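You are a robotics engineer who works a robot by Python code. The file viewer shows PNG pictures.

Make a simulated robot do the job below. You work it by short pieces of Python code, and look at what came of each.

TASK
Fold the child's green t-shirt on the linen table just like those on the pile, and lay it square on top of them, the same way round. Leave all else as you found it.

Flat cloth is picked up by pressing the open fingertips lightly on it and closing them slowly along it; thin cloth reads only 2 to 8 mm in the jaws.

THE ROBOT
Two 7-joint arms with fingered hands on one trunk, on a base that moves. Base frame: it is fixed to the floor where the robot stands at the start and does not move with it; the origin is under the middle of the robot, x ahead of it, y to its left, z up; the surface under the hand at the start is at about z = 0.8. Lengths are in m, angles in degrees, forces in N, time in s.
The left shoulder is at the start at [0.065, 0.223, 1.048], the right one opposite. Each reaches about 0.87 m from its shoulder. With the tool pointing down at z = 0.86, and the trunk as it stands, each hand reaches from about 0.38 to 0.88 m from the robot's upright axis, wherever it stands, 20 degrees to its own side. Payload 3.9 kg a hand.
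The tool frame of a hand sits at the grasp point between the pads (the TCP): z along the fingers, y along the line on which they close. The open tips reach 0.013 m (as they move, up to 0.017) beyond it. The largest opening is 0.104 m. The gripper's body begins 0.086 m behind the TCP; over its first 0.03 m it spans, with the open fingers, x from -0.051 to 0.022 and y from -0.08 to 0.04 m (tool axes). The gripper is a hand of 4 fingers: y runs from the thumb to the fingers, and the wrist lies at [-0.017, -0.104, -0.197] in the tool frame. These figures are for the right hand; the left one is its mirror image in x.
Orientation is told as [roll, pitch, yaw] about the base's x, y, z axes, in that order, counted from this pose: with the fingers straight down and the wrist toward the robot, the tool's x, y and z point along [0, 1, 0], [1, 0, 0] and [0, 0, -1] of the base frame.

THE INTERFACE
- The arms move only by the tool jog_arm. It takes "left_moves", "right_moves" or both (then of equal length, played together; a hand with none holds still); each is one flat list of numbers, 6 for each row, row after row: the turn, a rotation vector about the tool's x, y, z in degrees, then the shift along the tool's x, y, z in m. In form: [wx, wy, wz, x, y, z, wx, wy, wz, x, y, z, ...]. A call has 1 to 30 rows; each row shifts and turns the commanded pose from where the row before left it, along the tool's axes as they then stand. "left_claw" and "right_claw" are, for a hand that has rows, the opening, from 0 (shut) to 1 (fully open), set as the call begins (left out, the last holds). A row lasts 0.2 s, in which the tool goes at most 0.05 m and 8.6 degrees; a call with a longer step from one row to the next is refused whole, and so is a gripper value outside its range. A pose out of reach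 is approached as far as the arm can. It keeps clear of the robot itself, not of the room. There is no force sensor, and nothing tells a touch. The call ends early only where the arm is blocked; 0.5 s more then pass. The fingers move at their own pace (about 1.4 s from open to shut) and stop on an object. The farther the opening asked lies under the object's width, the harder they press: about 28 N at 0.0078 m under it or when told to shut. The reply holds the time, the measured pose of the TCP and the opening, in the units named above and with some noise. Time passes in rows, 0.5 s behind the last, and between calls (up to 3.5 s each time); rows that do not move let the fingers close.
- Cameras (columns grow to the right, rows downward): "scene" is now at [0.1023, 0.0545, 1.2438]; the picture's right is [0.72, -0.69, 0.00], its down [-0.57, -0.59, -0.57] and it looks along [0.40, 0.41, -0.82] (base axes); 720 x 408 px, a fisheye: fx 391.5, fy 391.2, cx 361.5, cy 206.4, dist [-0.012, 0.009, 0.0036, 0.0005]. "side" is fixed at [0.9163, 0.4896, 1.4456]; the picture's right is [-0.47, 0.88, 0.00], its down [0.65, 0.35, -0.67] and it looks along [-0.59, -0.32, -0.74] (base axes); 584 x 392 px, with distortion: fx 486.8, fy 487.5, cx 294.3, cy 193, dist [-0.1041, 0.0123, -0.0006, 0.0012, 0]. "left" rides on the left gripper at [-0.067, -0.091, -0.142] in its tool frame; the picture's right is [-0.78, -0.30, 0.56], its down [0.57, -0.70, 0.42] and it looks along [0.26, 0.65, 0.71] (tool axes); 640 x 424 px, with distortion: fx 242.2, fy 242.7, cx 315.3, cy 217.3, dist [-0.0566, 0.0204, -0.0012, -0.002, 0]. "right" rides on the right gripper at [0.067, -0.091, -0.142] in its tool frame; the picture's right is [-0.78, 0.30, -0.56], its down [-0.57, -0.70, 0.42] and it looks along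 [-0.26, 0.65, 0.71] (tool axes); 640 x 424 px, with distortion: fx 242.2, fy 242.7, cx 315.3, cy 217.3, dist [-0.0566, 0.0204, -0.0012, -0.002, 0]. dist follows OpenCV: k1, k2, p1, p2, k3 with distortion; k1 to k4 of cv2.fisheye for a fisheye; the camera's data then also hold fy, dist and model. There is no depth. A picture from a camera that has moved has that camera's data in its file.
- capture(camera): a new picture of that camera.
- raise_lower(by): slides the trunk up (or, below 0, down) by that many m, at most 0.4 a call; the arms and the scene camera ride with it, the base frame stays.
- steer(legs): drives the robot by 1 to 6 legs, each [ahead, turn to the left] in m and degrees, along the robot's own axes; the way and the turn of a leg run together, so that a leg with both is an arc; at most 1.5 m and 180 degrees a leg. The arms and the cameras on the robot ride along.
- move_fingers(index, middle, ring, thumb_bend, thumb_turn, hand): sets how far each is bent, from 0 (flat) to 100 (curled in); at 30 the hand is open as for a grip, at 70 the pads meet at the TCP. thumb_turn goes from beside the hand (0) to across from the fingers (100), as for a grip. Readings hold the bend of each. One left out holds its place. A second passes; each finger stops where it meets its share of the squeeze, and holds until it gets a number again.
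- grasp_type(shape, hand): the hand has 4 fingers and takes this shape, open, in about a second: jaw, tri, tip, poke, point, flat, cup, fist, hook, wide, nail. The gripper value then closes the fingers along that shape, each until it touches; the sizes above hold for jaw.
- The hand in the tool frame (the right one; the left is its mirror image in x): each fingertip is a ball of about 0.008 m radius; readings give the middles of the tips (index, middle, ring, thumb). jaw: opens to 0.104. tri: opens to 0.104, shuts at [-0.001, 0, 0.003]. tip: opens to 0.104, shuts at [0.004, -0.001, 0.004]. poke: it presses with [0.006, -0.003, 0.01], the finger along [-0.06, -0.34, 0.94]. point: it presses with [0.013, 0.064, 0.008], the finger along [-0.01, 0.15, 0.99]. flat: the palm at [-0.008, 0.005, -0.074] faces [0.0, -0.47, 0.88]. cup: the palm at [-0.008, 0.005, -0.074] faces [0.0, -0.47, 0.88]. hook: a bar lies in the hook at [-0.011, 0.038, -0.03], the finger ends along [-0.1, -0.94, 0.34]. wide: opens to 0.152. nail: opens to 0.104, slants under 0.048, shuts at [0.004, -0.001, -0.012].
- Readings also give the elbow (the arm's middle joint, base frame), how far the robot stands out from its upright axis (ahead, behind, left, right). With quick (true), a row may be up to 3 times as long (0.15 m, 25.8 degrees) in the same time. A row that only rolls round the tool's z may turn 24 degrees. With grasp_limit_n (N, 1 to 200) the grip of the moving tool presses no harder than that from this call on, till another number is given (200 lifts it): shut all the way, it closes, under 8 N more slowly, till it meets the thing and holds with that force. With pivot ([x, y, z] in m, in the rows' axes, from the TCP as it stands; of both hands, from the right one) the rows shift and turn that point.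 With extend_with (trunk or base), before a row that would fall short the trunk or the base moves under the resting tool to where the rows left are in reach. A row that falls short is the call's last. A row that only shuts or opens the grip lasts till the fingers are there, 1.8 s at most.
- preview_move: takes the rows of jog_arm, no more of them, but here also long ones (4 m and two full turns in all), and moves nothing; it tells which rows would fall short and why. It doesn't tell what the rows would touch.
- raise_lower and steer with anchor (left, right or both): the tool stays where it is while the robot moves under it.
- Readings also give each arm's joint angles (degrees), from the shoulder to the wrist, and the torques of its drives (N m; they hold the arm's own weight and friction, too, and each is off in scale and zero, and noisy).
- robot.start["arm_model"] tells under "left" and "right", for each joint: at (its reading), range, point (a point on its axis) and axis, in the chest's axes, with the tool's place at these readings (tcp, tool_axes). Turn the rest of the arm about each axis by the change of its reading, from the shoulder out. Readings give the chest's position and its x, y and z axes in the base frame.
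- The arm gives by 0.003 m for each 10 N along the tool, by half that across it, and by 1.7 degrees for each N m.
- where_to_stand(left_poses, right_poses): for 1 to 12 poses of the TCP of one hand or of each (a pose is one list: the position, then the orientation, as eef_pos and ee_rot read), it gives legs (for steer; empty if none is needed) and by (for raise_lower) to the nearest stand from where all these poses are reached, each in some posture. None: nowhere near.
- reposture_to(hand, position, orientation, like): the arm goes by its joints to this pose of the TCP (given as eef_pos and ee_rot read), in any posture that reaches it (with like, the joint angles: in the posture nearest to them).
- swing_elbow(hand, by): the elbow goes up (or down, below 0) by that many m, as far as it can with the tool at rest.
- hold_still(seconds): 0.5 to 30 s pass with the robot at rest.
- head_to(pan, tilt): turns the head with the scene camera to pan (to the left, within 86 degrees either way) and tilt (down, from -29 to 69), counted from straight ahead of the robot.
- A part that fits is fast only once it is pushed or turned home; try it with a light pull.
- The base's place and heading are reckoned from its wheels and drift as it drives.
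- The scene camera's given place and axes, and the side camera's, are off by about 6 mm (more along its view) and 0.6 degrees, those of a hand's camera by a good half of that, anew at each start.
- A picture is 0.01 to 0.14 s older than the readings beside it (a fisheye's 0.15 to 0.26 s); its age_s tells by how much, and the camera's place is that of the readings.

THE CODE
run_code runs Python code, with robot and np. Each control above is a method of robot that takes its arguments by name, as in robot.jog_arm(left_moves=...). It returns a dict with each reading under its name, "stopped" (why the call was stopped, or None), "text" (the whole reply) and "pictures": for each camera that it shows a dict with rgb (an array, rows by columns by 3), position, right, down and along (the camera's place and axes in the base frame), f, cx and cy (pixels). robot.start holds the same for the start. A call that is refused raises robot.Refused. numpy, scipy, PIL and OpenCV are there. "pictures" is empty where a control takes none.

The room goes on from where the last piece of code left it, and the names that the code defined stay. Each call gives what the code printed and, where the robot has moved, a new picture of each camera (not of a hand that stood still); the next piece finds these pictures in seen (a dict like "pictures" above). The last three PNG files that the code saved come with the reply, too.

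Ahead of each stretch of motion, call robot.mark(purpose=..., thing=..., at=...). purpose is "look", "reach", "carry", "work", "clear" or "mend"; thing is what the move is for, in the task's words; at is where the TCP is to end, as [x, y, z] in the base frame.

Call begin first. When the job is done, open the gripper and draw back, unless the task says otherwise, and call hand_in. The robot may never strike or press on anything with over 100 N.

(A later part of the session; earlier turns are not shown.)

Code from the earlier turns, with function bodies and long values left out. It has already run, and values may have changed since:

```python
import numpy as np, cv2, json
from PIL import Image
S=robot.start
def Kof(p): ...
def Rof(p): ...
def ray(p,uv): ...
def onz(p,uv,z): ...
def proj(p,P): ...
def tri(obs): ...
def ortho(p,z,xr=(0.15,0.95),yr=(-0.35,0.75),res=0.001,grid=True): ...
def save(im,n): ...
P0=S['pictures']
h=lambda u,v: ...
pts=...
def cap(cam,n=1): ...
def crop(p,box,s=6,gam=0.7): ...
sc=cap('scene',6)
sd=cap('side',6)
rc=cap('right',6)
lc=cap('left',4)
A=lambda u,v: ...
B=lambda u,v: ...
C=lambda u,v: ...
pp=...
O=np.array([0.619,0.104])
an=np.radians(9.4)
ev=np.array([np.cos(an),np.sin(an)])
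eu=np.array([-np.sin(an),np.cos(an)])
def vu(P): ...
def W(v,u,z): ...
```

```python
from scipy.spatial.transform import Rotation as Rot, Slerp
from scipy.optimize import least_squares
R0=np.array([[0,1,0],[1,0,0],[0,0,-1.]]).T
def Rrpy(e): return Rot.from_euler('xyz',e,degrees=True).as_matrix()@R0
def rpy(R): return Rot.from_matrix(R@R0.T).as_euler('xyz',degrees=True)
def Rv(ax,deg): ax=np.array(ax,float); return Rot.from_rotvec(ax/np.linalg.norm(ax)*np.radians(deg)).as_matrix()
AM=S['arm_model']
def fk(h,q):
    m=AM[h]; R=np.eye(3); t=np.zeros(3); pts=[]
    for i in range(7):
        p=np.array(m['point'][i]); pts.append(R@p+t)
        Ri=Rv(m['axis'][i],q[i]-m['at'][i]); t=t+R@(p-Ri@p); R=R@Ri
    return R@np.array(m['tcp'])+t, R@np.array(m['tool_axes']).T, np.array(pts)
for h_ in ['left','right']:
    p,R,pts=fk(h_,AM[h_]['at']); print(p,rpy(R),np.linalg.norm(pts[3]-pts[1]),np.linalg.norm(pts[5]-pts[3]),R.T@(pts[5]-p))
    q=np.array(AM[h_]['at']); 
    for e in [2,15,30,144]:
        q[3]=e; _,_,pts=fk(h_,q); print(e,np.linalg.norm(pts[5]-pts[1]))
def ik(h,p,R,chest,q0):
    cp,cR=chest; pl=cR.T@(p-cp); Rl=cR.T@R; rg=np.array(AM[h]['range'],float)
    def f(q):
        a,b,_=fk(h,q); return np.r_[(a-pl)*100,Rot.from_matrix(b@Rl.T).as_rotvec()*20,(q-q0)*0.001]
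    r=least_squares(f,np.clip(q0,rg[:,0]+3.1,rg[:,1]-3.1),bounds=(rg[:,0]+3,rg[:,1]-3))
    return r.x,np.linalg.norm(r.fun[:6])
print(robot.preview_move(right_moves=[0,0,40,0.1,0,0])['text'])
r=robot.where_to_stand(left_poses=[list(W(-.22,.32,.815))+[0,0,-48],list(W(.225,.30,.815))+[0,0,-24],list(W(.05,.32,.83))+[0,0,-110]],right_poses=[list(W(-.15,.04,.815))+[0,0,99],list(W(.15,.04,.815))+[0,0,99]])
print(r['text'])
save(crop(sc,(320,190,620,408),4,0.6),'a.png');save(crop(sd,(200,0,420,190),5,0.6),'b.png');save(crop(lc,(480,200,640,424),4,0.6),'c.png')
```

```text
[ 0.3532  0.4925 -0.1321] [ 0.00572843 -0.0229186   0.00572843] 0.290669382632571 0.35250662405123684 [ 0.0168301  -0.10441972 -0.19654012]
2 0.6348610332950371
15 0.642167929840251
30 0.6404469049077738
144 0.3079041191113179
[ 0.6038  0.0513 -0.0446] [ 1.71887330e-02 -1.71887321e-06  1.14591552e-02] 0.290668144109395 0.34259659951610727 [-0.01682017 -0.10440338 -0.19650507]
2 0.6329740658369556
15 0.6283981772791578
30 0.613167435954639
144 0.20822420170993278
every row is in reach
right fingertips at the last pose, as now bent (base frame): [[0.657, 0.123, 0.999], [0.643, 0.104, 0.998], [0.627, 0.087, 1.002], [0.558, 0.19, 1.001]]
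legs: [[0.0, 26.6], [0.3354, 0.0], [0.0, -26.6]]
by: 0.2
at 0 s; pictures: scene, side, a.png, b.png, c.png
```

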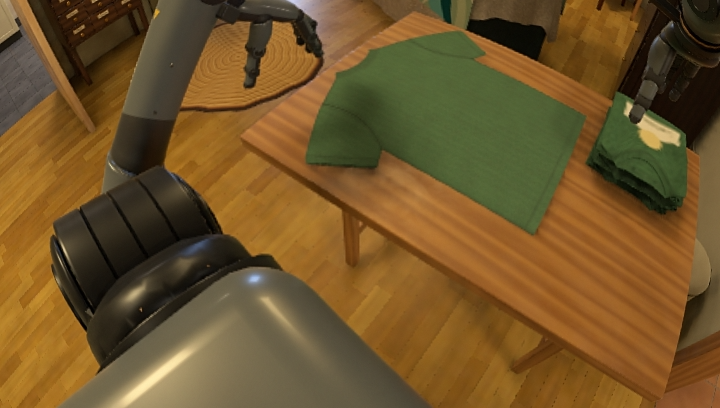

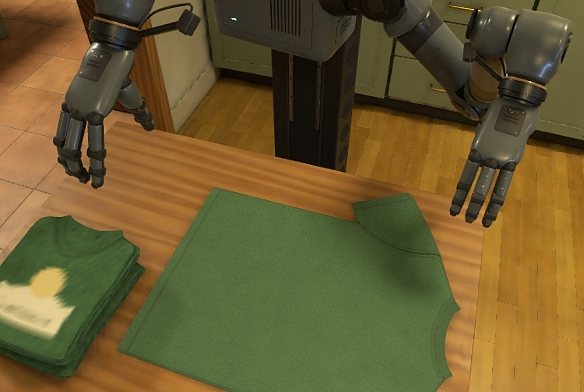

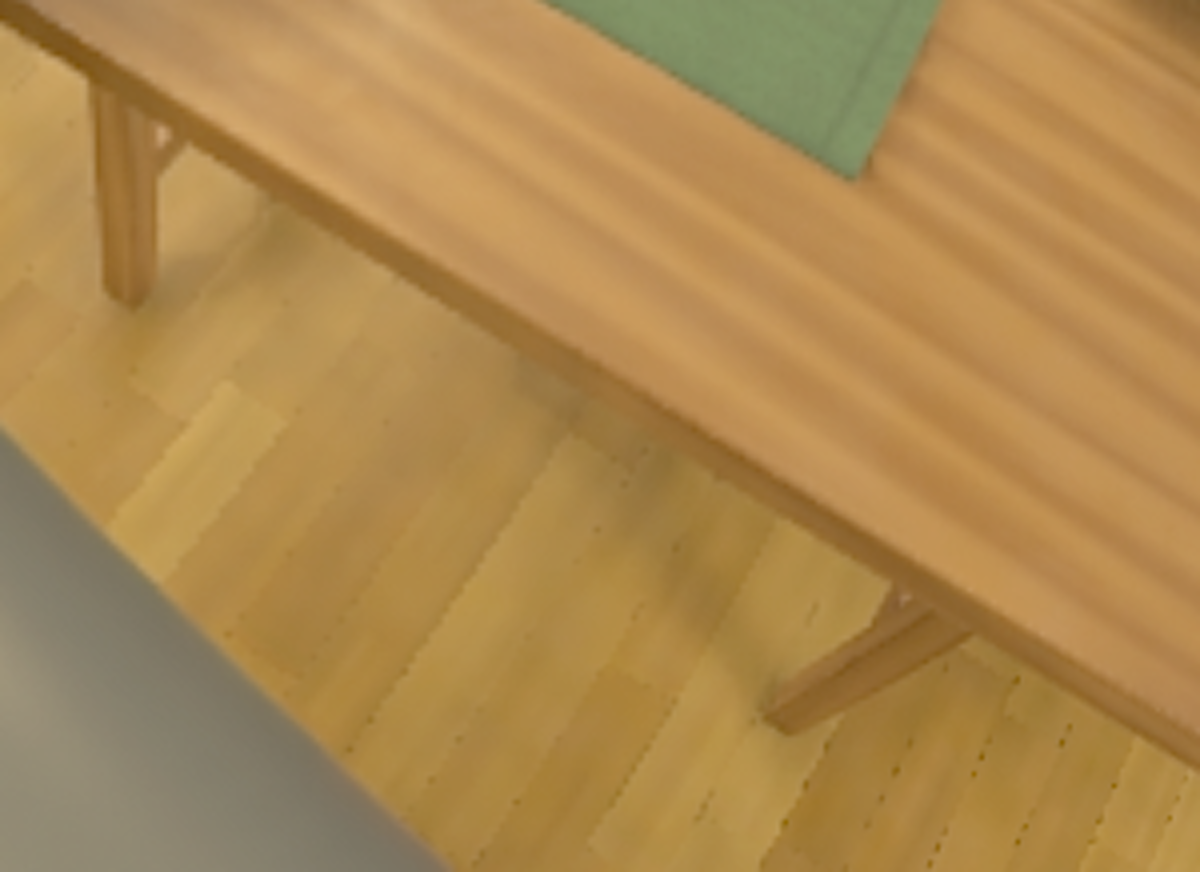

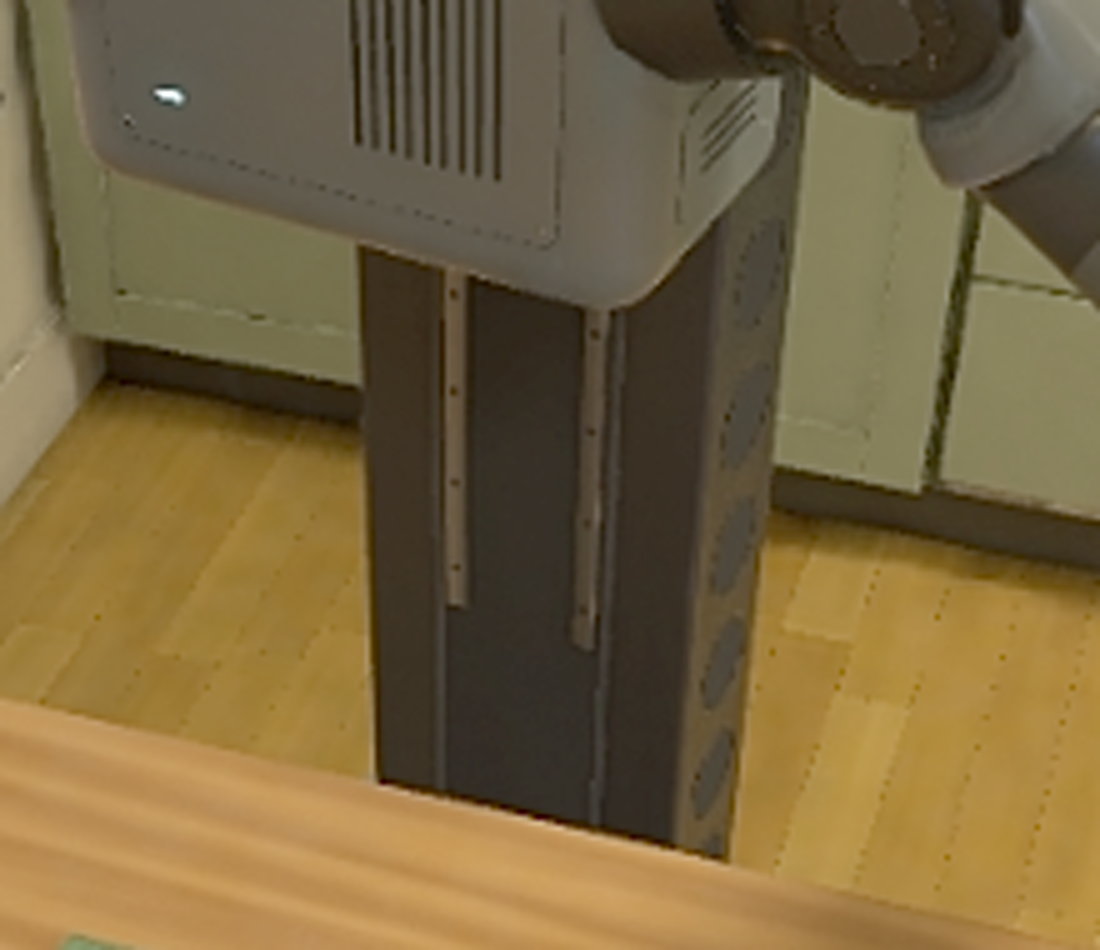

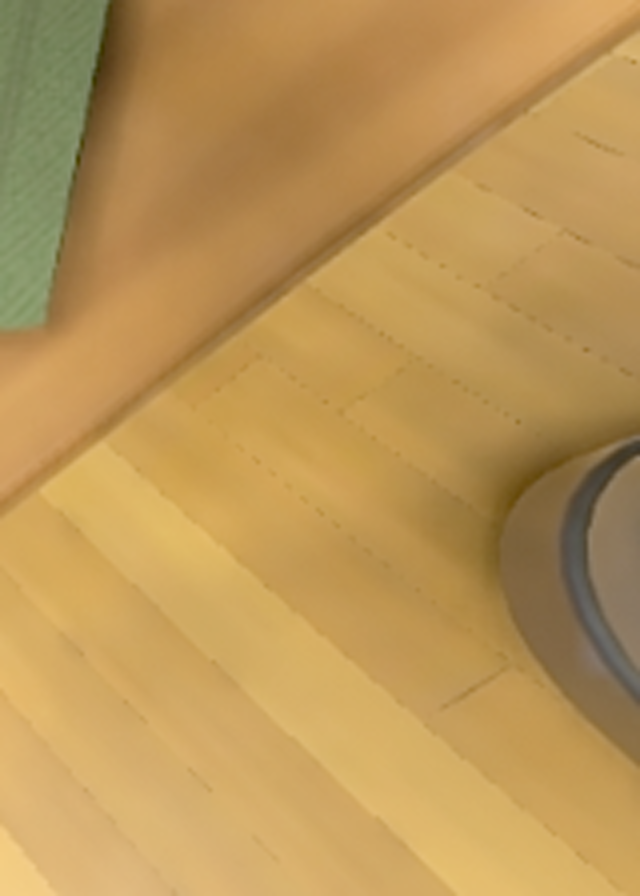

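```python
TY=9.4
EV=np.r_[ev,0];EU=np.r_[eu,0];EZ=np.array([0,0,1.])
def Rt(yaw,tu=0,tv=0):
    # yaw in table frame; tu: wrist leans to +v ; tv: wrist leans to +u
    return Rv(EU,tu)@Rv(EV,-tv)@Rrpy([0,0,yaw+TY])
def chest_at(v,u,hd,z): return (W(v,u,z),Rv(EZ,hd+TY))
qs={'left':np.array([30,40,40,90,70,-70,0.]),'right':np.array([30,40,-40,90,-70,70,0.])}
poses=[('R near0','right',W(-.155,.045,.815),Rt(90)),('R near1','right',W(-.027,.045,.83),Rt(90,40)),
('L near0','left',W(-.218,.298,.815),Rt(-57)),('L near1','left',W(.036,.298,.83),Rt(-123,30)),('L near1b','left',W(.036,.298,.83),Rt(-90,20)),
('R far0','right',W(.155,.045,.815),Rt(90)),('R far1','right',W(.027,.045,.83),Rt(90,-40)),
('L far0 perp','left',W(.218,.298,.815),Rt(-33)),('L far0 -90','left',W(.218,.32,.815),Rt(-90)),('L far0 cuff','left',W(.218,.298,.815),Rt(-123,-15)),('L far1','left',W(-.036,.298,.83),Rt(-57,-35)),
]
rng=np.random.default_rng(0)
def test(ch,poses):
    for n,h_,p,R in poses:
        q,e=ik(h_,p,R,ch,qs[h_]); 
        k=0
        while e>0.1 and k<3:
            q2,e2=ik(h_,p,R,ch,qs[h_]+rng.normal(0,35,7)); k+=1
            if e2<e: q,e=q2,e2
        el=ch[1]@fk(h_,q)[2][3]+ch[0]
        print(f'  {n:12s} err {e:.2f}',q.round(0),'elbow',vu(el).round(2),el[2].round(2))
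for st in [(-.47,.05,10,1.10),(-.45,.08,5,1.10)]:
    print(st); test(chest_at(*st),poses)
# robot body
for uv in [(200+610/5,305/5),(200+95/5,160/5)]:
    d=ray(sd,[uv])[0]; print([ (sd['position']+d*(x-sd['position'][0])/d[0]).round(3) for x in (0.1,0.13,0.16)])
for uv in [(200+680/5,840/5),(200+378/5,780/5)]:
    d=ray(sd,[uv])[0]; print([ (sd['position']+d*(x-sd['position'][0])/d[0]).round(3) for x in (-0.05,0.0,0.05)])
print(onz(lc,[(480+502/4,200+550/4)],0.05))
```

```text
(-0.47, 0.05, 10, 1.1)
  R near0      err 0.00 [  -3.   32.  -14.  134. -120.   90.  141.] elbow [-0.32 -0.3 ] 0.85
  R near1      err 0.00 [ 48.  54. -60.  82. -55.  79. 137.] elbow [-0.12 -0.31] 1.0
  L near0      err 3.78 [-27. 132.   6. 141. 161. -19. -72.] elbow [-0.41  0.51] 1.27
  L near1      err 0.85 [  87.   26. -106.   33.  160. -112. -103.] elbow [-0.14  0.35] 1.1
  L near1b     err 0.00 [  45.   30.  -19.   78.   87. -112.  -52.] elbow [-0.23  0.43] 0.95
  R far0       err 0.00 [ 52.  45. -47.  65. -80.  69. 116.] elbow [-0.1  -0.27] 1.0
  R far1       err 0.00 [  -3.   12.   -4.  127. -143.   74.  101.] elbow [-0.34 -0.21] 0.82
  L far0 perp  err 0.00 [ 47.  18. -16.  69.  43. -74. -20.] elbow [-0.2   0.37] 0.94
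  L far0 -90   err 2.28 [ 76.  21. -39.  21.  91. -85. -91.] elbow [-0.14  0.34] 1.07
  L far0 cuff  err 1.65 [  79.   17.  -45.   21.   91.  -90. -122.] elbow [-0.13  0.32] 1.08
  L far1       err 0.00 [-15.  24.  -4. 141.  50. -63. -56.] elbow [-0.51  0.39] 0.84
(-0.45, 0.08, 5, 1.1)
  R near0      err 0.00 [  -2.   37.  -16.  136. -116.   88.  140.] elbow [-0.33 -0.3 ] 0.86
  R near1      err 0.00 [ 49.  52. -61.  83. -56.  80. 136.] elbow [-0.13 -0.3 ] 1.0
  L near0      err 6.76 [-30. 129.   4. 141. 161. -21. -72.] elbow [-0.35  0.55] 1.26
  L near1      err 0.00 [  66.   42.  -62.   61.  131. -112.  -81.] elbow [-0.14  0.45] 1.05
  L near1b     err 0.00 [  34.   33.  -13.   92.   88. -112.  -44.] elbow [-0.22  0.46] 0.92
  R far0       err 0.00 [ 53.  44. -48.  67. -81.  70. 115.] elbow [-0.11 -0.26] 1.0
  R far1       err 0.00 [  -4.   15.   -6.  128. -139.   74.  100.] elbow [-0.35 -0.21] 0.82
  L far0 perp  err 0.00 [ 38.  23. -16.  84.  42. -77. -12.] elbow [-0.19  0.41] 0.91
  L far0 -90   err 0.00 [ 64.  20.  -8.  38.  64. -97. -83.] elbow [-0.11  0.37] 1.02
  L far0 cuff  err 0.00 [  62.   19.  -16.   45.   65. -102. -111.] elbow [-0.12  0.36] 1.01
  L far1       err 0.00 [-23.  84. -20. 141.  -2. -12.  26.] elbow [-0.46  0.59] 1.06
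[array([0.1  , 0.121, 0.877]), array([0.13 , 0.135, 0.898]), array([0.16 , 0.148, 0.919])]
[array([ 0.1  , -0.142,  0.877]), array([ 0.13 , -0.119,  0.897]), array([ 0.16 , -0.096,  0.918])]
[array([-0.05 ,  0.115,  0.424]), array([0.   , 0.135, 0.477]), array([0.05 , 0.154, 0.53 ])]
[array([-0.05 , -0.093,  0.381]), array([ 0.   , -0.062,  0.436]), array([ 0.05 , -0.032,  0.491])]
[[0.20777884 0.17083645 0.05      ]]
at 0 s; pictures: none, as the robot has not moved
```

```python
AR={h_:dict(p=np.array(AM[h_]['point']),a=np.array(AM[h_]['axis'])/np.linalg.norm(AM[h_]['axis'],axis=1,keepdims=True),at=np.array(AM[h_]['at']),rg=np.array(AM[h_]['range'],float),t=np.array(AM[h_]['tcp']),R=Rot.from_matrix(np.array(AM[h_]['tool_axes']).T).as_matrix()) for h_ in AM}
for m in AR.values():
    m['K']=[np.array([[0,-a[2],a[1]],[a[2],0,-a[0]],[-a[1],a[0],0]]) for a in m['a']]; m['K2']=[k@k for k in m['K']]
I3=np.eye(3)
def fk2(h,q):
    m=AR[h];R=I3;t=np.zeros(3);P=np.zeros((7,3));A_=np.zeros((7,3));d=np.radians(q-m['at'])
    for i in range(7):
        p=m['p'][i];P[i]=R@p+t;A_[i]=R@m['a'][i]
        Ri=I3+np.sin(d[i])*m['K'][i]+(1-np.cos(d[i]))*m['K2'][i];t=t+R@(p-Ri@p);R=R@Ri
    return R@m['t']+t,R@m['R'],P,A_
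def ik2(h,p,R,ch,q,it=60,null=0.15):
    cp,cR=ch;pl=cR.T@(p-cp);Rl=cR.T@R;rg=AR[h]['rg'];q=np.array(q,float);mid=rg.mean(1);hw=(rg[:,1]-rg[:,0])/2
    for k in range(it):
        a,b,P,A_=fk2(h,q);e=np.r_[pl-a,0.25*cv2.Rodrigues(Rl@b.T)[0].ravel()]
        J=np.r_[np.cross(A_,a-P).T,0.25*A_.T]
        x=(q-mid)/hw; w=np.ones(7)
        for _ in range(2):
            Jw=J*w; Ji=Jw.T@np.linalg.inv(Jw@Jw.T+2e-4*np.eye(6))
            g=-null*(x**7)*w*(k<it-8)
            dq=Ji@e+(g-Ji@(Jw@g))
            lim=((q>=rg[:,1]-2.01)&(dq>0))|((q<=rg[:,0]+2.01)&(dq<0))
            if not lim.any():break
            w[lim]=0
        dq=dq/max(1,np.abs(dq).max()/0.25)
        q=np.clip(q+np.degrees(dq),rg[:,0]+2,rg[:,1]-2)
    a,b,P,A_=fk2(h,q)
    return q,np.linalg.norm(pl-a)+0.25*np.linalg.norm(cv2.Rodrigues(Rl@b.T)[0]),cR@P[3]+cp
ql=np.array(AM['left']['at'])
import itertools
for s in itertools.product([1,-1],repeat=3):
  for o5,o7 in itertools.product([0,180],repeat=2):
    q=ql*np.r_[1,1,-1,1,s]; q[4]+=o5;q[6]+=o7; p,R,_,_=fk2('right',q)
    if R[2,2]<-0.9 and abs(rpy(R)[2])<30: print(s,o5,o7,p.round(3),rpy(R).round(1))
ch=(np.array([0,0,1.047]),I3)
for h_,p in [('right',[.5,-.1,.82]),('left',[.5,.1,.82])]:
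  for yaw in [0,90 if h_=='right' else -90]:
    print(h_,yaw)
    for k in range(6):
        q,e,el=ik2(h_,np.array(p),Rrpy([0,0,yaw]),ch,np.r_[30,40,0,90,rng.uniform(-150,150),rng.uniform(-90,90),rng.uniform(-150,150)],it=100)
        if e<0.002: print('   ',q.round(0),el.round(2))
```

```text
right 0
    [ 45.  60. -56. 136.  34. -88.  79.] [ 0.26 -0.44  0.96]
    [ 37.  52. -49. 134.  29. -93.  72.] [ 0.25 -0.42  0.92]
    [  14.    1.  -26.  126.  -12. -105.   25.] [ 0.17 -0.21  0.77]
    [ 52.  64. -63. 136.  36. -84.  83.] [ 0.27 -0.44  0.99]
    [  14.    2.  -26.  126.  -11. -105.   26.] [ 0.17 -0.22  0.77]
    [  8. -21.  -0. 131. 160. 100. 168.] [ 0.13 -0.12  0.78]
right 90
    [ 73.  71. -82.  98. -53.  53. 115.] [ 0.28 -0.44  1.08]
    [ 42.  58. -36. 116.  95. -74. -34.] [ 0.26 -0.43  0.96]
    [ 41.  56. -34. 116.  94. -76. -34.] [ 0.26 -0.43  0.95]
    [ 41.  57. -35. 116.  94. -75. -34.] [ 0.26 -0.43  0.95]
    [ 49.  61. -47.  95. -74.  70. 124.] [ 0.27 -0.44  0.98]
left 0
    [  74.   70.  -70.  121. -124.   73. -106.] [0.28 0.43 1.08]
    [  15.    4.  -27.  126.   -9. -105.   28.] [0.17 0.22 0.77]
    [ 53.  65. -64. 137.  37. -83.  84.] [0.27 0.44 1.  ]
    [ 39.  54. -50. 135.  30. -92.  74.] [0.25 0.42 0.93]
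left -90
    [ 46.  62. -41. 117.  99. -70. -35.] [0.26 0.44 0.98]
    [ 41.  57. -34. 116.  94. -75. -34.] [0.26 0.43 0.95]
    [ 40.  56. -33. 116.  94. -76. -34.] [0.26 0.43 0.95]
    [ 40.  52. -33.  94. -85.  79. 125.] [0.26 0.42 0.93]
at 0 s; pictures: none, as the robot has not moved
```

```python
qn=np.array([40,50,-30,100,85,-80,-35.])
poses=[('R near0','right',W(-.155,.045,.815),Rt(90)),('R near1','right',W(-.027,.045,.83),Rt(90,35)),
('L near0','left',W(-.228,.32,.815),Rt(-90)),('L near1','left',W(.046,.32,.83),Rt(-90,30)),
('R far0','right',W(.155,.045,.815),Rt(90)),('R far1','right',W(.027,.045,.83),Rt(90,-35)),
('L far0','left',W(.228,.32,.815),Rt(-90,-5)),('L far1','left',W(-.046,.32,.83),Rt(-90,-30)),
]
res=[]
for v in [-.48,-.45,-.42]:
  for u in [0,.04,.08,.12]:
    for hd in [-10,0,10]:
      for z in [1.1,1.17,1.24]:
        ch=chest_at(v,u,hd,z); es=[ik2(h_,p,R,ch,qn,it=30)[1] for n,h_,p,R in poses]
        res.append((sum(es),v,u,hd,z,np.round(es,3)))
res.sort(key=lambda r:r[0])
for r in res[:25]: print(r)
```

```text
(np.float64(1.824894611689005e-15), -0.42, 0, -10, 1.24, array([0., 0., 0., 0., 0., 0., 0., 0.]))
(np.float64(1.906271519209734e-15), -0.42, 0.04, -10, 1.24, array([0., 0., 0., 0., 0., 0., 0., 0.]))
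(np.float64(5.478734504921406e-15), -0.42, 0.04, 0, 1.24, array([0., 0., 0., 0., 0., 0., 0., 0.]))
(np.float64(5.94025120856526e-13), -0.45, 0.04, -10, 1.24, array([0., 0., 0., 0., 0., 0., 0., 0.]))
(np.float64(3.2153001255329116e-08), -0.42, 0, 0, 1.24, array([0., 0., 0., 0., 0., 0., 0., 0.]))
(np.float64(1.439344717605428e-05), -0.45, 0.12, 0, 1.24, array([0., 0., 0., 0., 0., 0., 0., 0.]))
(np.float64(2.228745482834786e-05), -0.42, 0.08, 0, 1.24, array([0., 0., 0., 0., 0., 0., 0., 0.]))
(np.float64(0.0009175471543644607), -0.45, 0, -10, 1.24, array([0.   , 0.   , 0.   , 0.   , 0.001, 0.   , 0.   , 0.   ]))
(np.float64(0.0028790774732855625), -0.45, 0, 0, 1.17, array([0.   , 0.   , 0.   , 0.   , 0.   , 0.   , 0.003, 0.   ]))
(np.float64(0.00424260333646002), -0.42, 0.12, 0, 1.24, array([0.   , 0.   , 0.004, 0.   , 0.   , 0.   , 0.   , 0.   ]))
(np.float64(0.004752236692822432), -0.45, 0.08, 0, 1.24, array([0.   , 0.   , 0.   , 0.   , 0.   , 0.   , 0.005, 0.   ]))
(np.float64(0.005439856650107971), -0.42, 0.12, 10, 1.24, array([0.   , 0.   , 0.   , 0.   , 0.   , 0.   , 0.005, 0.   ]))
(np.float64(0.007235217082455864), -0.45, 0.08, -10, 1.24, array([0.   , 0.   , 0.007, 0.   , 0.   , 0.   , 0.   , 0.   ]))
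(np.float64(0.007368548049336308), -0.45, 0, -10, 1.17, array([0.   , 0.   , 0.007, 0.   , 0.   , 0.   , 0.   , 0.   ]))
(np.float64(0.008141127478718249), -0.48, 0.12, -10, 1.24, array([0.   , 0.   , 0.   , 0.   , 0.008, 0.   , 0.   , 0.   ]))
(np.float64(0.008188418727765615), -0.42, 0, 10, 1.17, array([0.   , 0.   , 0.   , 0.   , 0.   , 0.   , 0.008, 0.   ]))
(np.float64(0.008630767297227374), -0.45, 0.12, -10, 1.24, array([0.   , 0.   , 0.009, 0.   , 0.   , 0.   , 0.   , 0.   ]))
(np.float64(0.00885346537665843), -0.48, 0, -10, 1.17, array([0.   , 0.   , 0.   , 0.   , 0.006, 0.   , 0.003, 0.   ]))
(np.float64(0.011551909903240863), -0.42, 0, 0, 1.17, array([0.   , 0.   , 0.012, 0.   , 0.   , 0.   , 0.   , 0.   ]))
(np.float64(0.011718047590858696), -0.42, 0.04, 10, 1.17, array([0.001, 0.   , 0.011, 0.   , 0.   , 0.   , 0.   , 0.   ]))
(np.float64(0.012588888383131018), -0.42, 0.08, 10, 1.24, array([0.   , 0.   , 0.   , 0.   , 0.   , 0.   , 0.013, 0.   ]))
(np.float64(0.016352179352461305), -0.45, 0.04, 0, 1.24, array([0.   , 0.   , 0.   , 0.   , 0.   , 0.   , 0.016, 0.   ]))
(np.float64(0.016799182559238547), -0.48, 0.08, -10, 1.24, array([0.   , 0.   , 0.   , 0.   , 0.014, 0.   , 0.002, 0.   ]))
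(np.float64(0.016966640207538453), -0.48, 0.04, -10, 1.17, array([0.   , 0.   , 0.017, 0.   , 0.   , 0.   , 0.   , 0.   ]))
(np.float64(0.01767784524685833), -0.45, 0.04, 0, 1.17, array([0.   , 0.   , 0.018, 0.   , 0.   , 0.   , 0.   , 0.   ]))
at 0 s; pictures: none, as the robot has not moved
```

```python
def vline(obs):
    A=[];b=[]
    for p,uv in obs:
        d=ray(p,uv)[0][:2];n=np.array([-d[1],d[0]])/np.linalg.norm(d);A.append(n);b.append(n@p['position'][:2])
    return np.linalg.lstsq(np.array(A),np.array(b),rcond=None)[0]
X=vline([(sc,h(1400,745)),(rc,h(800,668))]);print('frame edge door side',X,vu(X))
X=vline([(sc,h(1400,680)),(rc,h(800,617))]);print('frame edge wall side',X,vu(X))
X=onz(rc,[h(688,318)],0);print('corner',X,vu(X))
X=onz(sd,[h(440,150),h(352,262),h(330,262),h(225,218)],0);print('wall behind',X,vu(X))
for uv in [(1150,305),(1200,372),(985,300),(1060,130)]:
    d=ray(rc,[h(*uv)])[0]
    print([np.r_[vu(P),P[2]].round(2) for P in [rc['position']+d*((uu-vu(rc['position'])[1])/(d[:2]@eu)) for uu in (-.5,-.65,-.8)]])
```

```text
frame edge door side [ 0.89583719 -0.65067464] [ 0.1498619  -0.78975569]
frame edge wall side [ 0.95359593 -0.57036642] [ 0.21996148 -0.71995934]
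corner [[ 2.30598096 -0.34172516  0.        ]] [[ 1.59152996 -0.71526782]]
wall behind [[-7.93620600e-01 -8.61322062e-01  0.00000000e+00]
 [-3.27356790e-01 -7.88739813e-01  2.22044605e-16]
 [-3.03705767e-01 -8.34270739e-01 -2.22044605e-16]
 [-3.14472491e-01 -1.17073530e+00  0.00000000e+00]] [[-1.55131431 -0.72164225]
 [-1.07945685 -0.72618761]
 [-1.06355979 -0.77496998]
 [-1.12913534 -1.10515807]]
[array([ 0.36, -0.5 ,  1.16]), array([ 0.49, -0.65,  1.16]), array([ 0.62, -0.8 ,  1.17])]
[array([ 0.26, -0.5 ,  1.16]), array([ 0.37, -0.65,  1.16]), array([ 0.47, -0.8 ,  1.16])]
[array([ 0.49, -0.5 ,  1.04]), array([ 0.65, -0.65,  1.01]), array([ 0.82, -0.8 ,  0.98])]
[array([ 0.71, -0.5 ,  1.2 ]), array([ 0.94, -0.65,  1.21]), array([ 1.17, -0.8 ,  1.23])]
at 0 s; pictures: none, as the robot has not moved
```

```python
def show(r,keys=('t','left_eef_pos','left_ee_rot','left_gripper_width','left_bend','left_joint angles','left_elbow','right_eef_pos','right_ee_rot','right_gripper_width','right_bend','right_joint angles','right_elbow','robot x, y, heading','chest position')):
    print('stopped:',r['stopped'])
    for k in keys:
        if k in r: print(' ',k,r[k])
robot.mark(purpose='reach',thing="child's green t-shirt",at=[float(x) for x in W(-.155,.045,.815)])
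r=robot.raise_lower(by=0.18)
r=robot.steer(legs=[[0.105,38],[0.105,-32]])
r=robot.head_to(pan=12,tilt=64)
print(r['text'])
```

```text
t: 8.4
left_eef_pos: [0.4899, 0.6017, 1.0942]
left_ee_rot: [0.0, 0.0, 6.3]
left_gripper_width: 0.1038
left_shape: jaw
left_bend: [30.0, 30.0, 30.0, 30.0, 98.0]
left_fingertips: [[-0.012, 0.0588, 0.0032], [0.0114, 0.0593, 0.004], [0.0352, 0.0605, -0.0006], [0.0, -0.0604, 0.0007]]
left_joint angles: [-14.5, 42.5, 51.9, 135.9, 67.0, -103.4, 2.4]
left_joint torques: [3.75, 8.23, 4.58, 3.64, -0.65, 0.6, -0.05]
left_elbow: [0.1645, 0.5057, 1.0374]
right_eef_pos: [0.7862, 0.19, 1.182]
right_ee_rot: [0.0, 0.0, 6.3]
right_gripper_width: 0.1034
right_shape: jaw
right_bend: [30.0, 30.0, 30.0, 30.0, 98.0]
right_fingertips: [[0.0121, 0.0588, 0.0032], [-0.0115, 0.06, 0.0044], [-0.0343, 0.0599, -0.0004], [0.0006, -0.0603, 0.001]]
right_joint angles: [100.0, 38.9, -67.5, 78.0, -109.1, 84.1, -119.6]
right_joint torques: [18.92, 5.51, 8.63, -0.67, 0.16, -0.25, -0.07]
right_elbow: [0.5839, -0.1628, 1.3342]
trunk travel left (down, up): [-0.68, 0.26]
robot x, y, heading: [0.1935, 0.0695, 6.4]
stands out: [0.682, 0.243, 0.545, 0.344]
chest position: [0.1909, 0.0739, 1.2277]
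chest axes: [[0.994, 0.1092, -0.0001], [-0.1092, 0.994, -0.0002], [0.0001, 0.0002, 1.0]]
head pan, tilt: [12.0, 64.0]
at 8 s; pictures: scene, right, left, side
```

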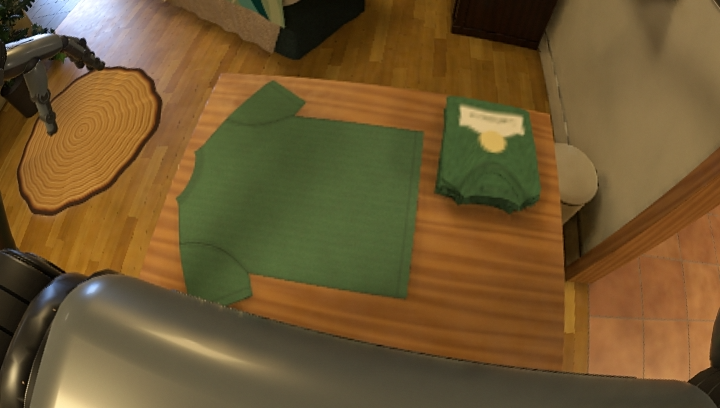

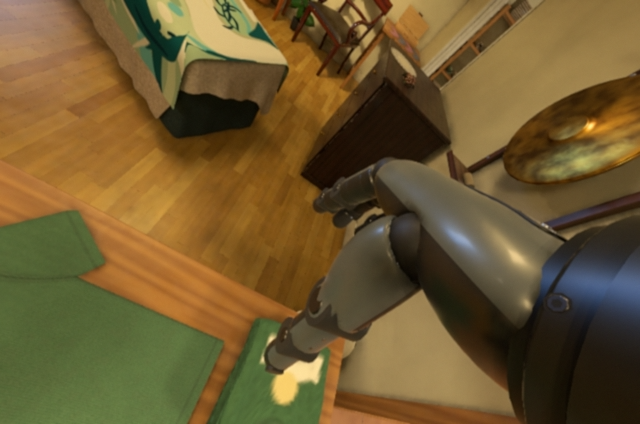

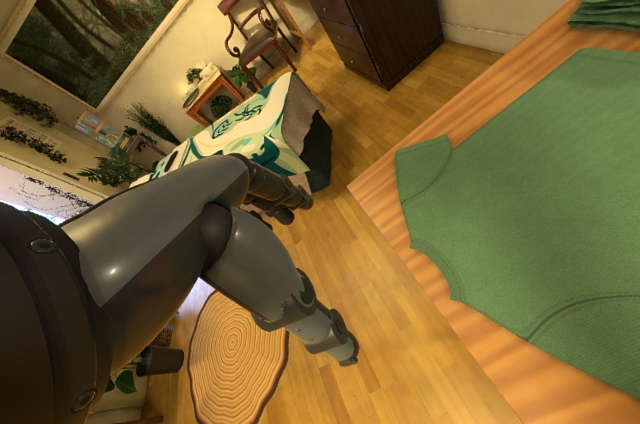

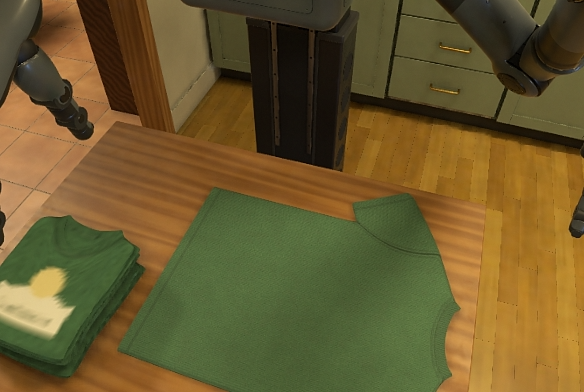

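```python
def ort(p,z,vr=(-0.31,0.31),ur=(-0.32,0.52),res=0.0008,grid=True,gam=0.8):
    vs=np.arange(vr[1],vr[0],-res); us=np.arange(ur[1],ur[0],-res)
    V,U=np.meshgrid(vs,us,indexing='ij')
    XY=O+V.reshape(-1,1)*ev+U.reshape(-1,1)*eu
    uv=proj(p,np.c_[XY,np.full(V.size,z)]).astype(np.float32)
    im=cv2.remap(p['rgb'],uv[:,0].reshape(V.shape),uv[:,1].reshape(V.shape),cv2.INTER_CUBIC)
    im=np.ascontiguousarray(((im/255.)**gam*255).astype(np.uint8))
    if grid:
        ov=im.copy()
        for x in np.arange(np.ceil(vr[0]/.05)*.05,vr[1],.05):
            r=int(round((vr[1]-x)/res)); cv2.line(ov,(0,r),(im.shape[1],r),(255,255,255),1)
            for i in (im,ov): cv2.putText(i,f'{x:.2f}',(2,r-2),0,0.4,(255,255,0),1)
        for y in np.arange(np.ceil(ur[0]/.05)*.05,ur[1],.05):
            c=int(round((ur[1]-y)/res)); cv2.line(ov,(c,0),(c,im.shape[0]),(255,255,255),1)
            for i in (im,ov): cv2.putText(i,f'{y:.2f}',(c+2,12),0,0.4,(255,255,0),1)
        im=cv2.addWeighted(im,0.75,ov,0.25,0)
    return im
sc1=cap('scene',5);rc1=cap('right',4);lc1=cap('left',4);sd1=cap('side',4)
save(ort(sc1,0.802),'a.png');save(ort(lc1,0.802),'b.png');save(ort(sc1,0.855,vr=(-.05,.3),ur=(-.3,.05),res=0.0004),'c.png')
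```

```text
at 8 s; pictures: a.png, b.png, c.png
```

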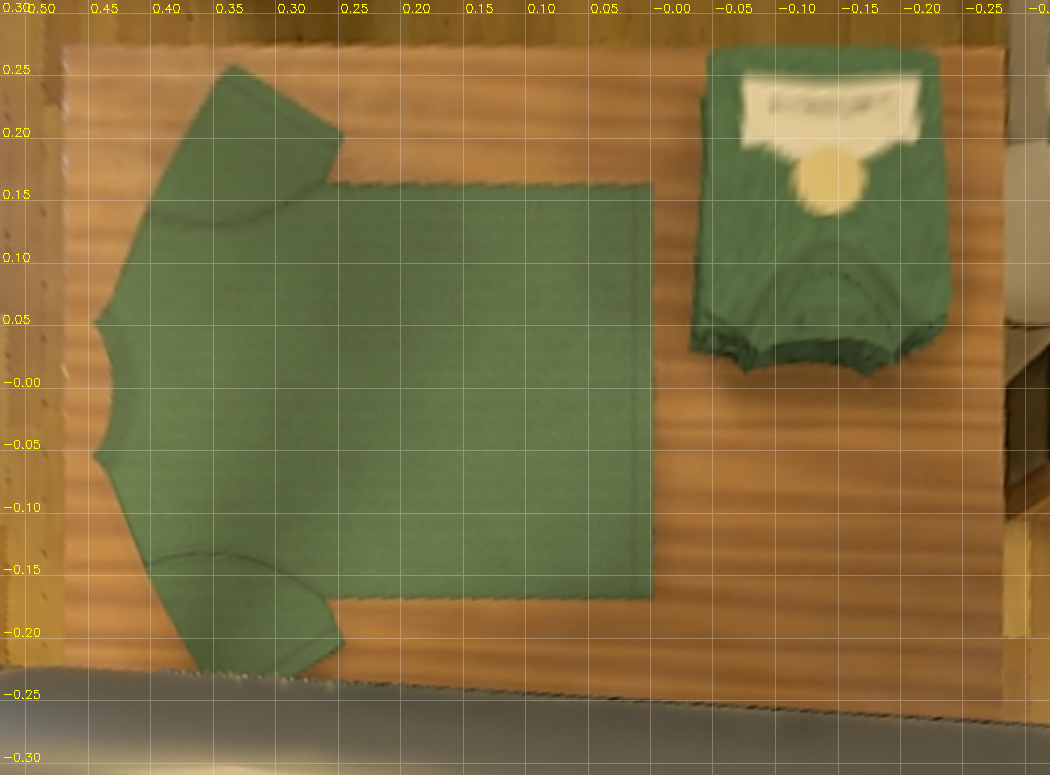

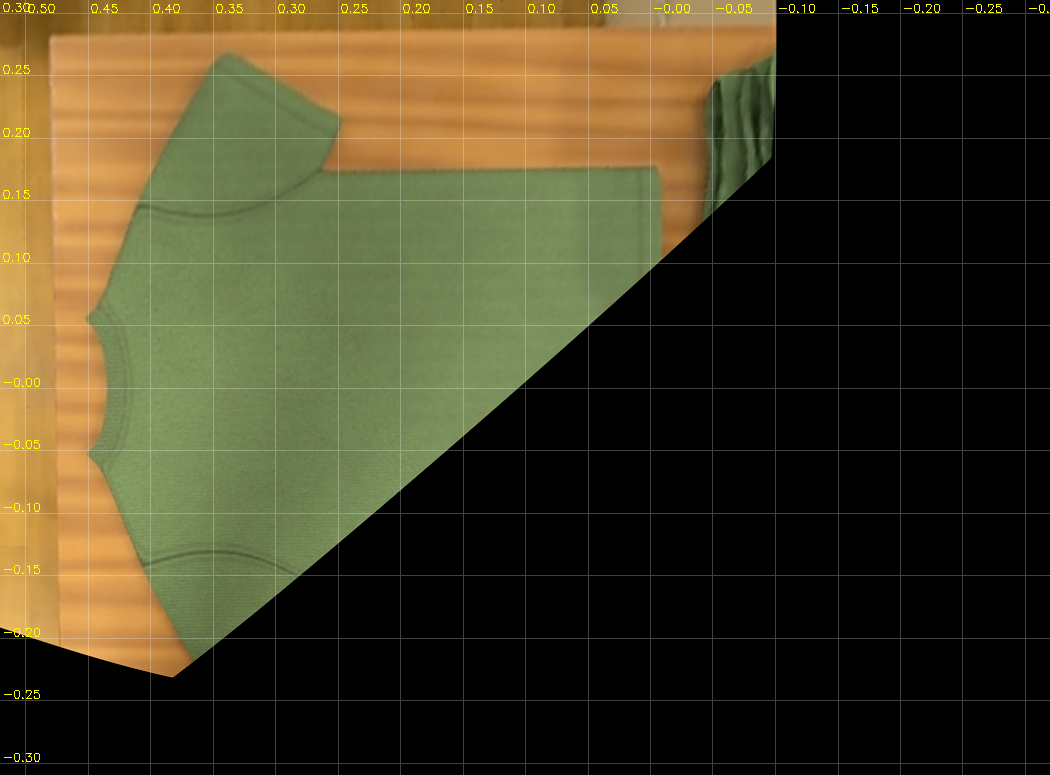

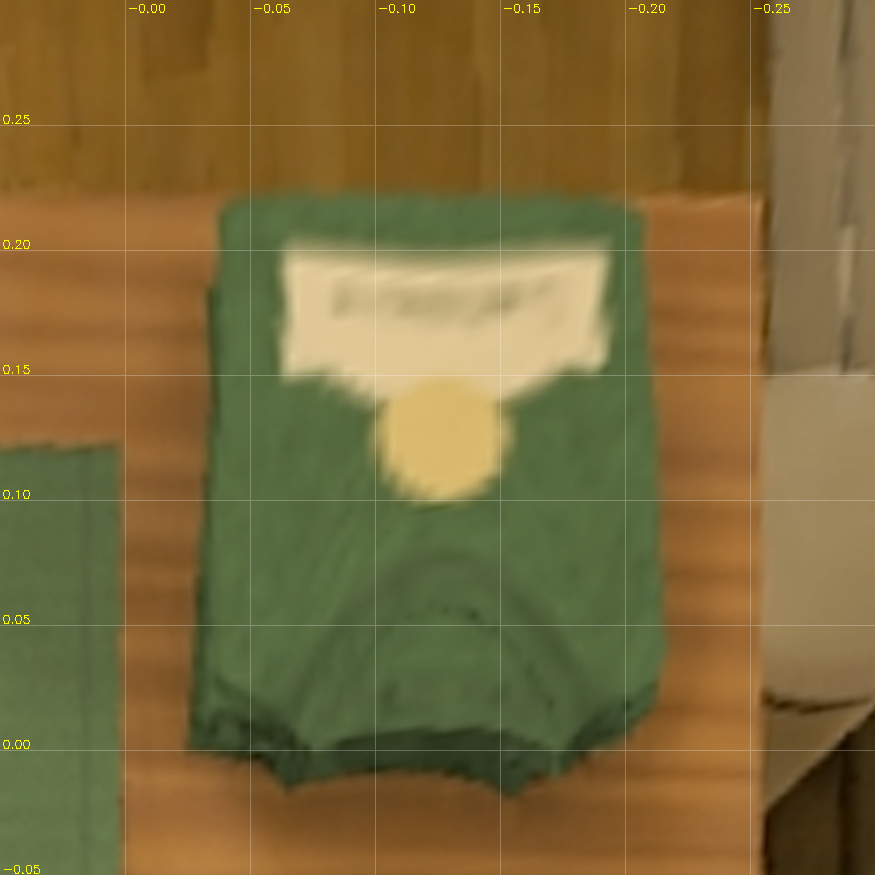

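```python
last=r
def pose_of(r,h): return np.array(r[h+'_eef_pos']),Rrpy(r[h+'_ee_rot'])
def chest_of(r): return np.array(r['chest position']),np.array(r['chest axes']).T
CMD={h_:pose_of(r,h_) for h_ in ('left','right')}
def rows_of(start,path):
    p,R=start;out=[]
    for p2,R2 in path:
        out+=list(np.degrees(Rot.from_matrix(R.T@R2).as_rotvec()))+list(R.T@(p2-p));p,R=p2,R2
    return [float(x) for x in out]
def lin(a,b,n,ease=True):
    sl=Slerp([0,1],Rot.from_matrix([a[1],b[1]]));out=[]
    for i in range(1,n+1):
        s=i/n
        if ease: s=0.5*s+0.5*(3*s*s-2*s**3)
        out.append((a[0]+(b[0]-a[0])*s,sl(s).as_matrix()))
    return out
from scipy.interpolate import PchipInterpolator
from scipy.spatial.transform import RotationSpline
def spl(ws,n,ts=None):
    ts=np.linspace(0,1,len(ws)) if ts is None else np.array(ts)
    f=PchipInterpolator(ts,np.array([w[0] for w in ws]));sl=Slerp(ts,Rot.from_matrix([w[1] for w in ws]));out=[]
    for i in range(1,n+1):
        s=i/n;s=min(1,0.6*s+0.4*(3*s*s-2*s**3));out.append((f(s),sl(s).as_matrix()))
    return out
def prev(L=None,R=None):
    kw={}
    if L: kw['left_moves']=rows_of(CMD['left'],L)
    if R: kw['right_moves']=rows_of(CMD['right'],R)
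    for k,v in kw.items():
        a=np.array(v).reshape(-1,6);print(k,len(a),'max turn',np.linalg.norm(a[:,:3],axis=1).max().round(1),'max step',np.linalg.norm(a[:,3:],axis=1).max().round(3))
    print(robot.preview_move(**kw)['text'])
def go(L=None,R=None,lc=None,rc=None,**kw):
    global last
    if L: kw['left_moves']=rows_of(CMD['left'],L)
    if R: kw['right_moves']=rows_of(CMD['right'],R)
    if lc is not None: kw['left_claw']=float(lc)
    if rc is not None: kw['right_claw']=float(rc)
    r=robot.jog_arm(**kw);last=r
    if L: CMD['left']=L[-1]
    if R: CMD['right']=R[-1]
    if r['stopped']: print('STOPPED',r['stopped'])
    return r
def st(r=None,hs=('left','right'),j=False):
    r=r or last
    for h_ in hs:
        p,R=pose_of(r,h_);c=CMD[h_]
        tips=np.array(r[h_+'_fingertips'])@R.T+p
        print(h_,'vuz',np.r_[vu(p),p[2]].round(4),'err mm',((p-c[0])*1000).round(1),'rot err',np.degrees(Rot.from_matrix(c[1].T@R).as_rotvec()).round(1),'w',r[h_+'_gripper_width'],'bend',r[h_+'_bend'])
        print('    tips',np.c_[vu(tips),tips[:,2]].round(4).tolist())
        if j: print('    q',r[h_+'_joint angles'],'tq',r[h_+'_joint torques'],'elbow',r[h_+'_elbow'],'chest z',r['chest position'][2])
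ch=chest_of(r)
tR=(W(-.155,.045,.93),Rt(90));tL=(W(-.228,.32,.90),Rt(-90))
qR,e,el=ik2('right',*tR,ch,qn,it=100);print(qR.round(0),e,el)
for n,h_,p,R in poses:
    q,e,el=ik2(h_,p,R,ch,qn,it=80);print(n,q.round(0),round(e,4),vu(el).round(2),el[2].round(2))
q0=np.array(r['right_joint angles'])
for s in np.linspace(0,1,9):
    p,R,_,_=fk2('right',q0+(qR-q0)*s);p=ch[1]@p+ch[0];print(np.r_[vu(p),p[2]].round(2),(ch[1]@R)[:,2].round(2))
Lp=spl([CMD['left'],(W(-.15,.42,1.0),Rt(-45)),tL],15)
prev(L=Lp)
```

```text
[ -17.   -5.  -45.  142.   17. -111.  -48.] 1.5922451418871268e-09 [ 0.21778093 -0.09780327  0.94778028]
R near0 [  8.  41. -61. 134.  39. -65. -22.] 0.0 [-0.32 -0.36] 1.0
R near1 [ 42.  30. -55.  88.  99. -77. -31.] 0.0 [-0.16 -0.29] 1.05
L near0 [-57.  48.  12. 142.  81. -71. -82.] 0.0018 [-0.54  0.46] 1.13
L near1 [ 37.  59. -47.  74. 115. -90. -65.] 0.0 [-0.17  0.47] 1.12
R far0 [ 49.  20. -51.  70.  79. -64. -52.] 0.0 [-0.12 -0.24] 1.07
R far1 [ 14.  35. -58. 119.  18. -46. -34.] 0.0 [-0.29 -0.33] 0.99
L far0 [ 45.  42. -32.  50.  93. -77. -90.] 0.0 [-0.11  0.4 ] 1.1
L far1 [-40.  66.   2. 133.  84. -37. -88.] 0.0 [-0.44  0.52] 1.14
[0.18 0.06 1.18] [-0.  0. -1.]
[0.07 0.21 1.12] [-0.42  0.45 -0.79]
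[-0.03  0.29  1.17] [-0.69  0.71 -0.15]
[-0.03  0.29  1.27] [-0.43  0.7   0.56]
[0.04 0.22 1.29] [0.25 0.49 0.84]
[0.11 0.14 1.21] [0.86 0.22 0.47]
[0.09 0.09 1.07] [ 0.97  0.05 -0.24]
[-0.02  0.06  0.96] [ 0.58  0.   -0.82]
[-0.16  0.05  0.93] [-0.  0. -1.]
left_moves 15 max turn 7.1 max step 0.026
left hand would fall short: row 7, 8, 9, 10, 11, 12, 14 (row 7: joint 1, 4 at its end (1 is at the shoulder); short by 0.028 m and 6.0 degrees; another posture of the arm reaches the last pose; with extend_with the robot looks for a place from which the rows are in reach)
left fingertips at the last pose, as now bent (base frame): [[0.338, 0.322, 0.898], [0.361, 0.324, 0.897], [0.385, 0.328, 0.901], [0.331, 0.441, 0.9]]
at 8 s; pictures: scene, side
```

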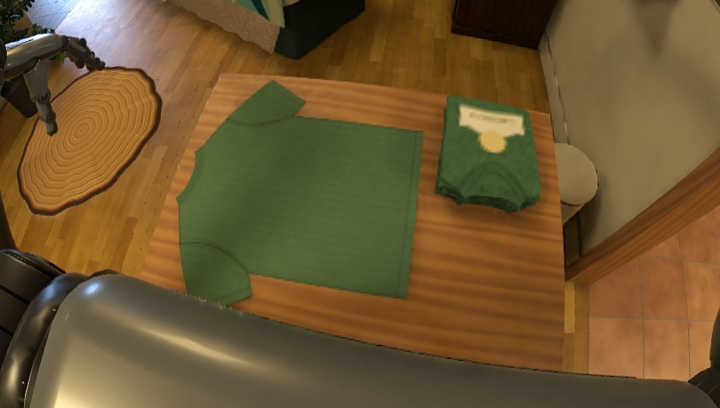

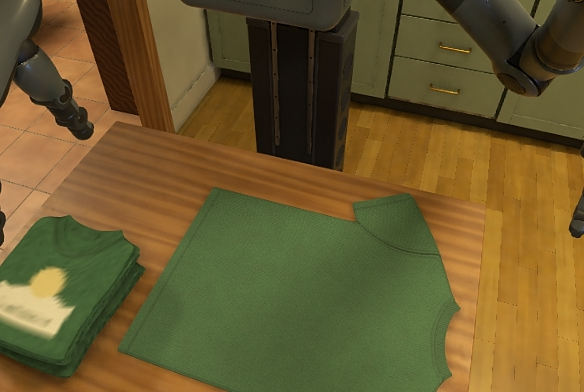

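```python
tR=(W(.150,.042,.92),Rt(90));tL=(W(.222,.322,.89),Rt(-90,-8))
qR,e,el=ik2('right',*tR,ch,np.array([49,35,-55,75,79,-64,-45.]),it=100,null=0.05);print(qR.round(0),e,el)
for s in np.linspace(0,1,9):
    p,R,P,_=fk2('right',q0+(qR-q0)*s);p=ch[1]@p+ch[0];print(np.r_[vu(p),p[2]].round(2),(ch[1]@R)[:,2].round(2))
Lp=spl([CMD['left'],(W(.12,.40,.98),Rt(-50,-5)),tL],16)
prev(L=Lp)
```

```text
[ 56.  30. -52.  85.  86. -68. -41.] 1.3092278833360675e-16 [ 0.55757807 -0.19236188  1.11142684]
[0.18 0.06 1.18] [-0.  0. -1.]
[0.12 0.17 1.2 ] [-0.37  0.49 -0.79]
[0.09 0.24 1.28] [-0.56  0.8  -0.22]
[0.13 0.23 1.37] [-0.33  0.85  0.41]
[0.23 0.17 1.4 ] [0.23 0.66 0.71]
[0.33 0.1  1.32] [0.79 0.39 0.47]
[0.36 0.05 1.17] [ 0.98  0.16 -0.15]
[0.29 0.03 1.01] [ 0.65  0.05 -0.76]
[0.15 0.04 0.92] [-0.  0. -1.]
left_moves 16 max turn 7.1 max step 0.032
every row is in reach
left fingertips at the last pose, as now bent (base frame): [[0.783, 0.397, 0.886], [0.805, 0.4, 0.889], [0.828, 0.404, 0.896], [0.775, 0.517, 0.89]]
at 8 s; pictures: scene, side
```

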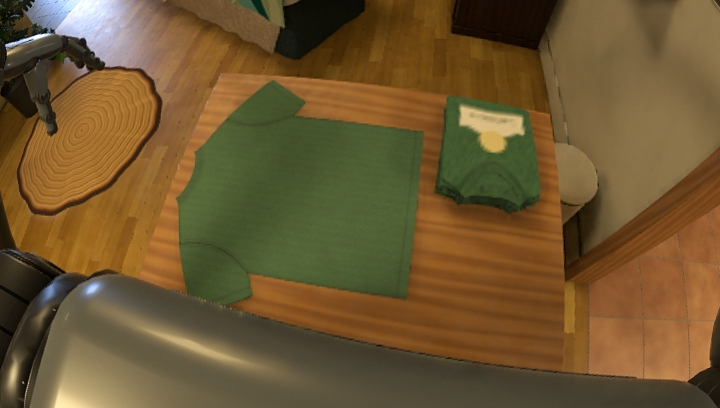

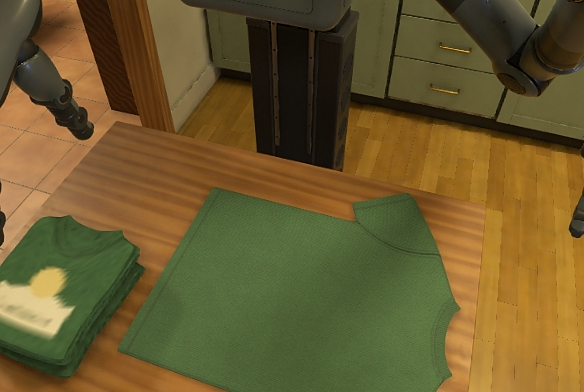

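```python
fl=lambda a:[float(x) for x in a]
robot.mark(purpose='reach',thing="far hem corner and far sleeve of the green t-shirt",at=fl(W(.150,.042,.815)))
try:
    r=robot.reposture_to(hand='right',position=fl(tR[0]),orientation=fl(rpy(tR[1])),like=fl(qR));last=r
    CMD['right']=tR
    st(j=True)
except robot.Refused as e: print('refused',e)
```

```text
left vuz [-0.0463  0.5119  1.0943] err mm [-0.2 -0.2  0.1] rot err [0. 0. 0.] w 0.1038 bend [30.0, 30.0, 30.0, 30.0, 98.0]
    tips [[0.0118, 0.4968, 1.0911], [0.0135, 0.5201, 1.0903], [0.016, 0.5438, 1.0949], [-0.1066, 0.5152, 1.0936]]
    q [-14.5, 42.5, 51.9, 135.9, 67.0, -103.4, 2.4] tq [3.88, 8.45, 4.72, 3.84, -0.71, 0.62, -0.07] elbow [0.1645, 0.5057, 1.0374] chest z 1.2278
right vuz [0.1497 0.0414 0.9198] err mm [-0.2 -0.6 -0.2] rot err [ 0.1 -0.1 -0. ] w 0.1034 bend [30.0, 30.0, 30.0, 30.0, 98.0]
    tips [[0.1376, 0.1002, 0.9165], [0.1612, 0.1014, 0.9153], [0.184, 0.1013, 0.9202], [0.1491, -0.0189, 0.9189]]
    q [55.7, 30.2, -51.3, 85.1, 84.9, -68.7, -40.7] tq [19.64, 1.66, 8.08, 5.05, -0.15, 0.67, -0.09] elbow [0.5593, -0.1908, 1.107] chest z 1.2278
at 13 s; pictures: scene, right, side
```

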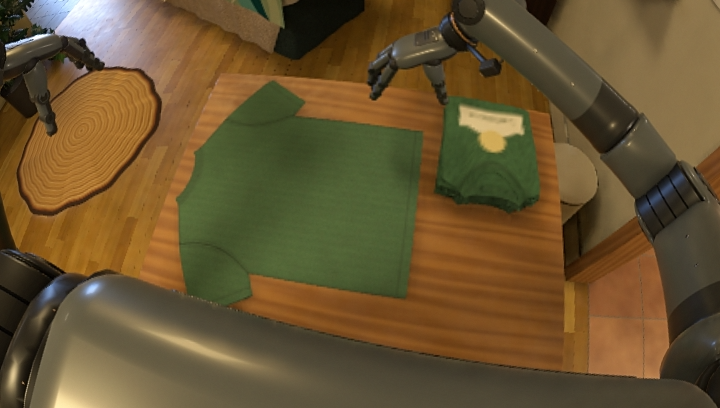

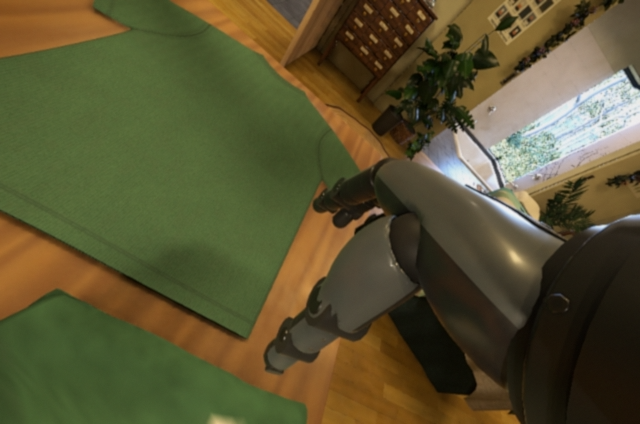

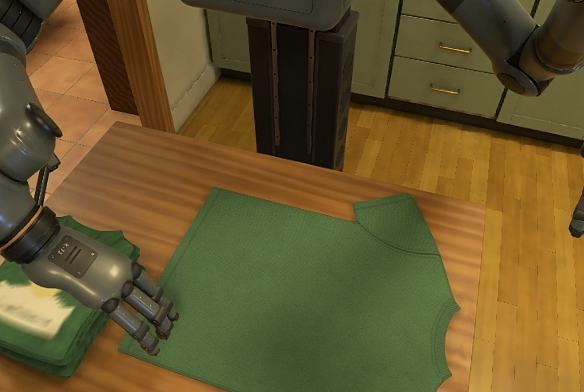

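```python
rc2=cap('right',3);sc2=cap('scene',2);sd2=cap('side',2);r2=last
tL=(W(.220,.321,.845),Rt(-90,-2));tR=(W(.150,.041,.845),Rt(90))
Lp=spl([CMD['left'],(W(.13,.39,.97),Rt(-55,-3)),tL],18)
Rp=[CMD['right']]*10+lin(CMD['right'],tR,8)
prev(L=Lp+[(W(.222,.32,.81),Rt(-90,-2))],R=Rp+[(W(.15,.04,.81),Rt(90))])
```

```text
left_moves 19 max turn 6.9 max step 0.035
right_moves 19 max turn 0.0 max step 0.035
every row is in reach
left fingertips at the last pose, as now bent (base frame): [[0.782, 0.395, 0.808], [0.805, 0.398, 0.807], [0.829, 0.402, 0.812], [0.775, 0.515, 0.81]]
right fingertips at the last pose, as now bent (base frame): [[0.739, 0.224, 0.807], [0.762, 0.229, 0.806], [0.785, 0.233, 0.81], [0.77, 0.109, 0.809]]
at 13 s; pictures: scene, side
```

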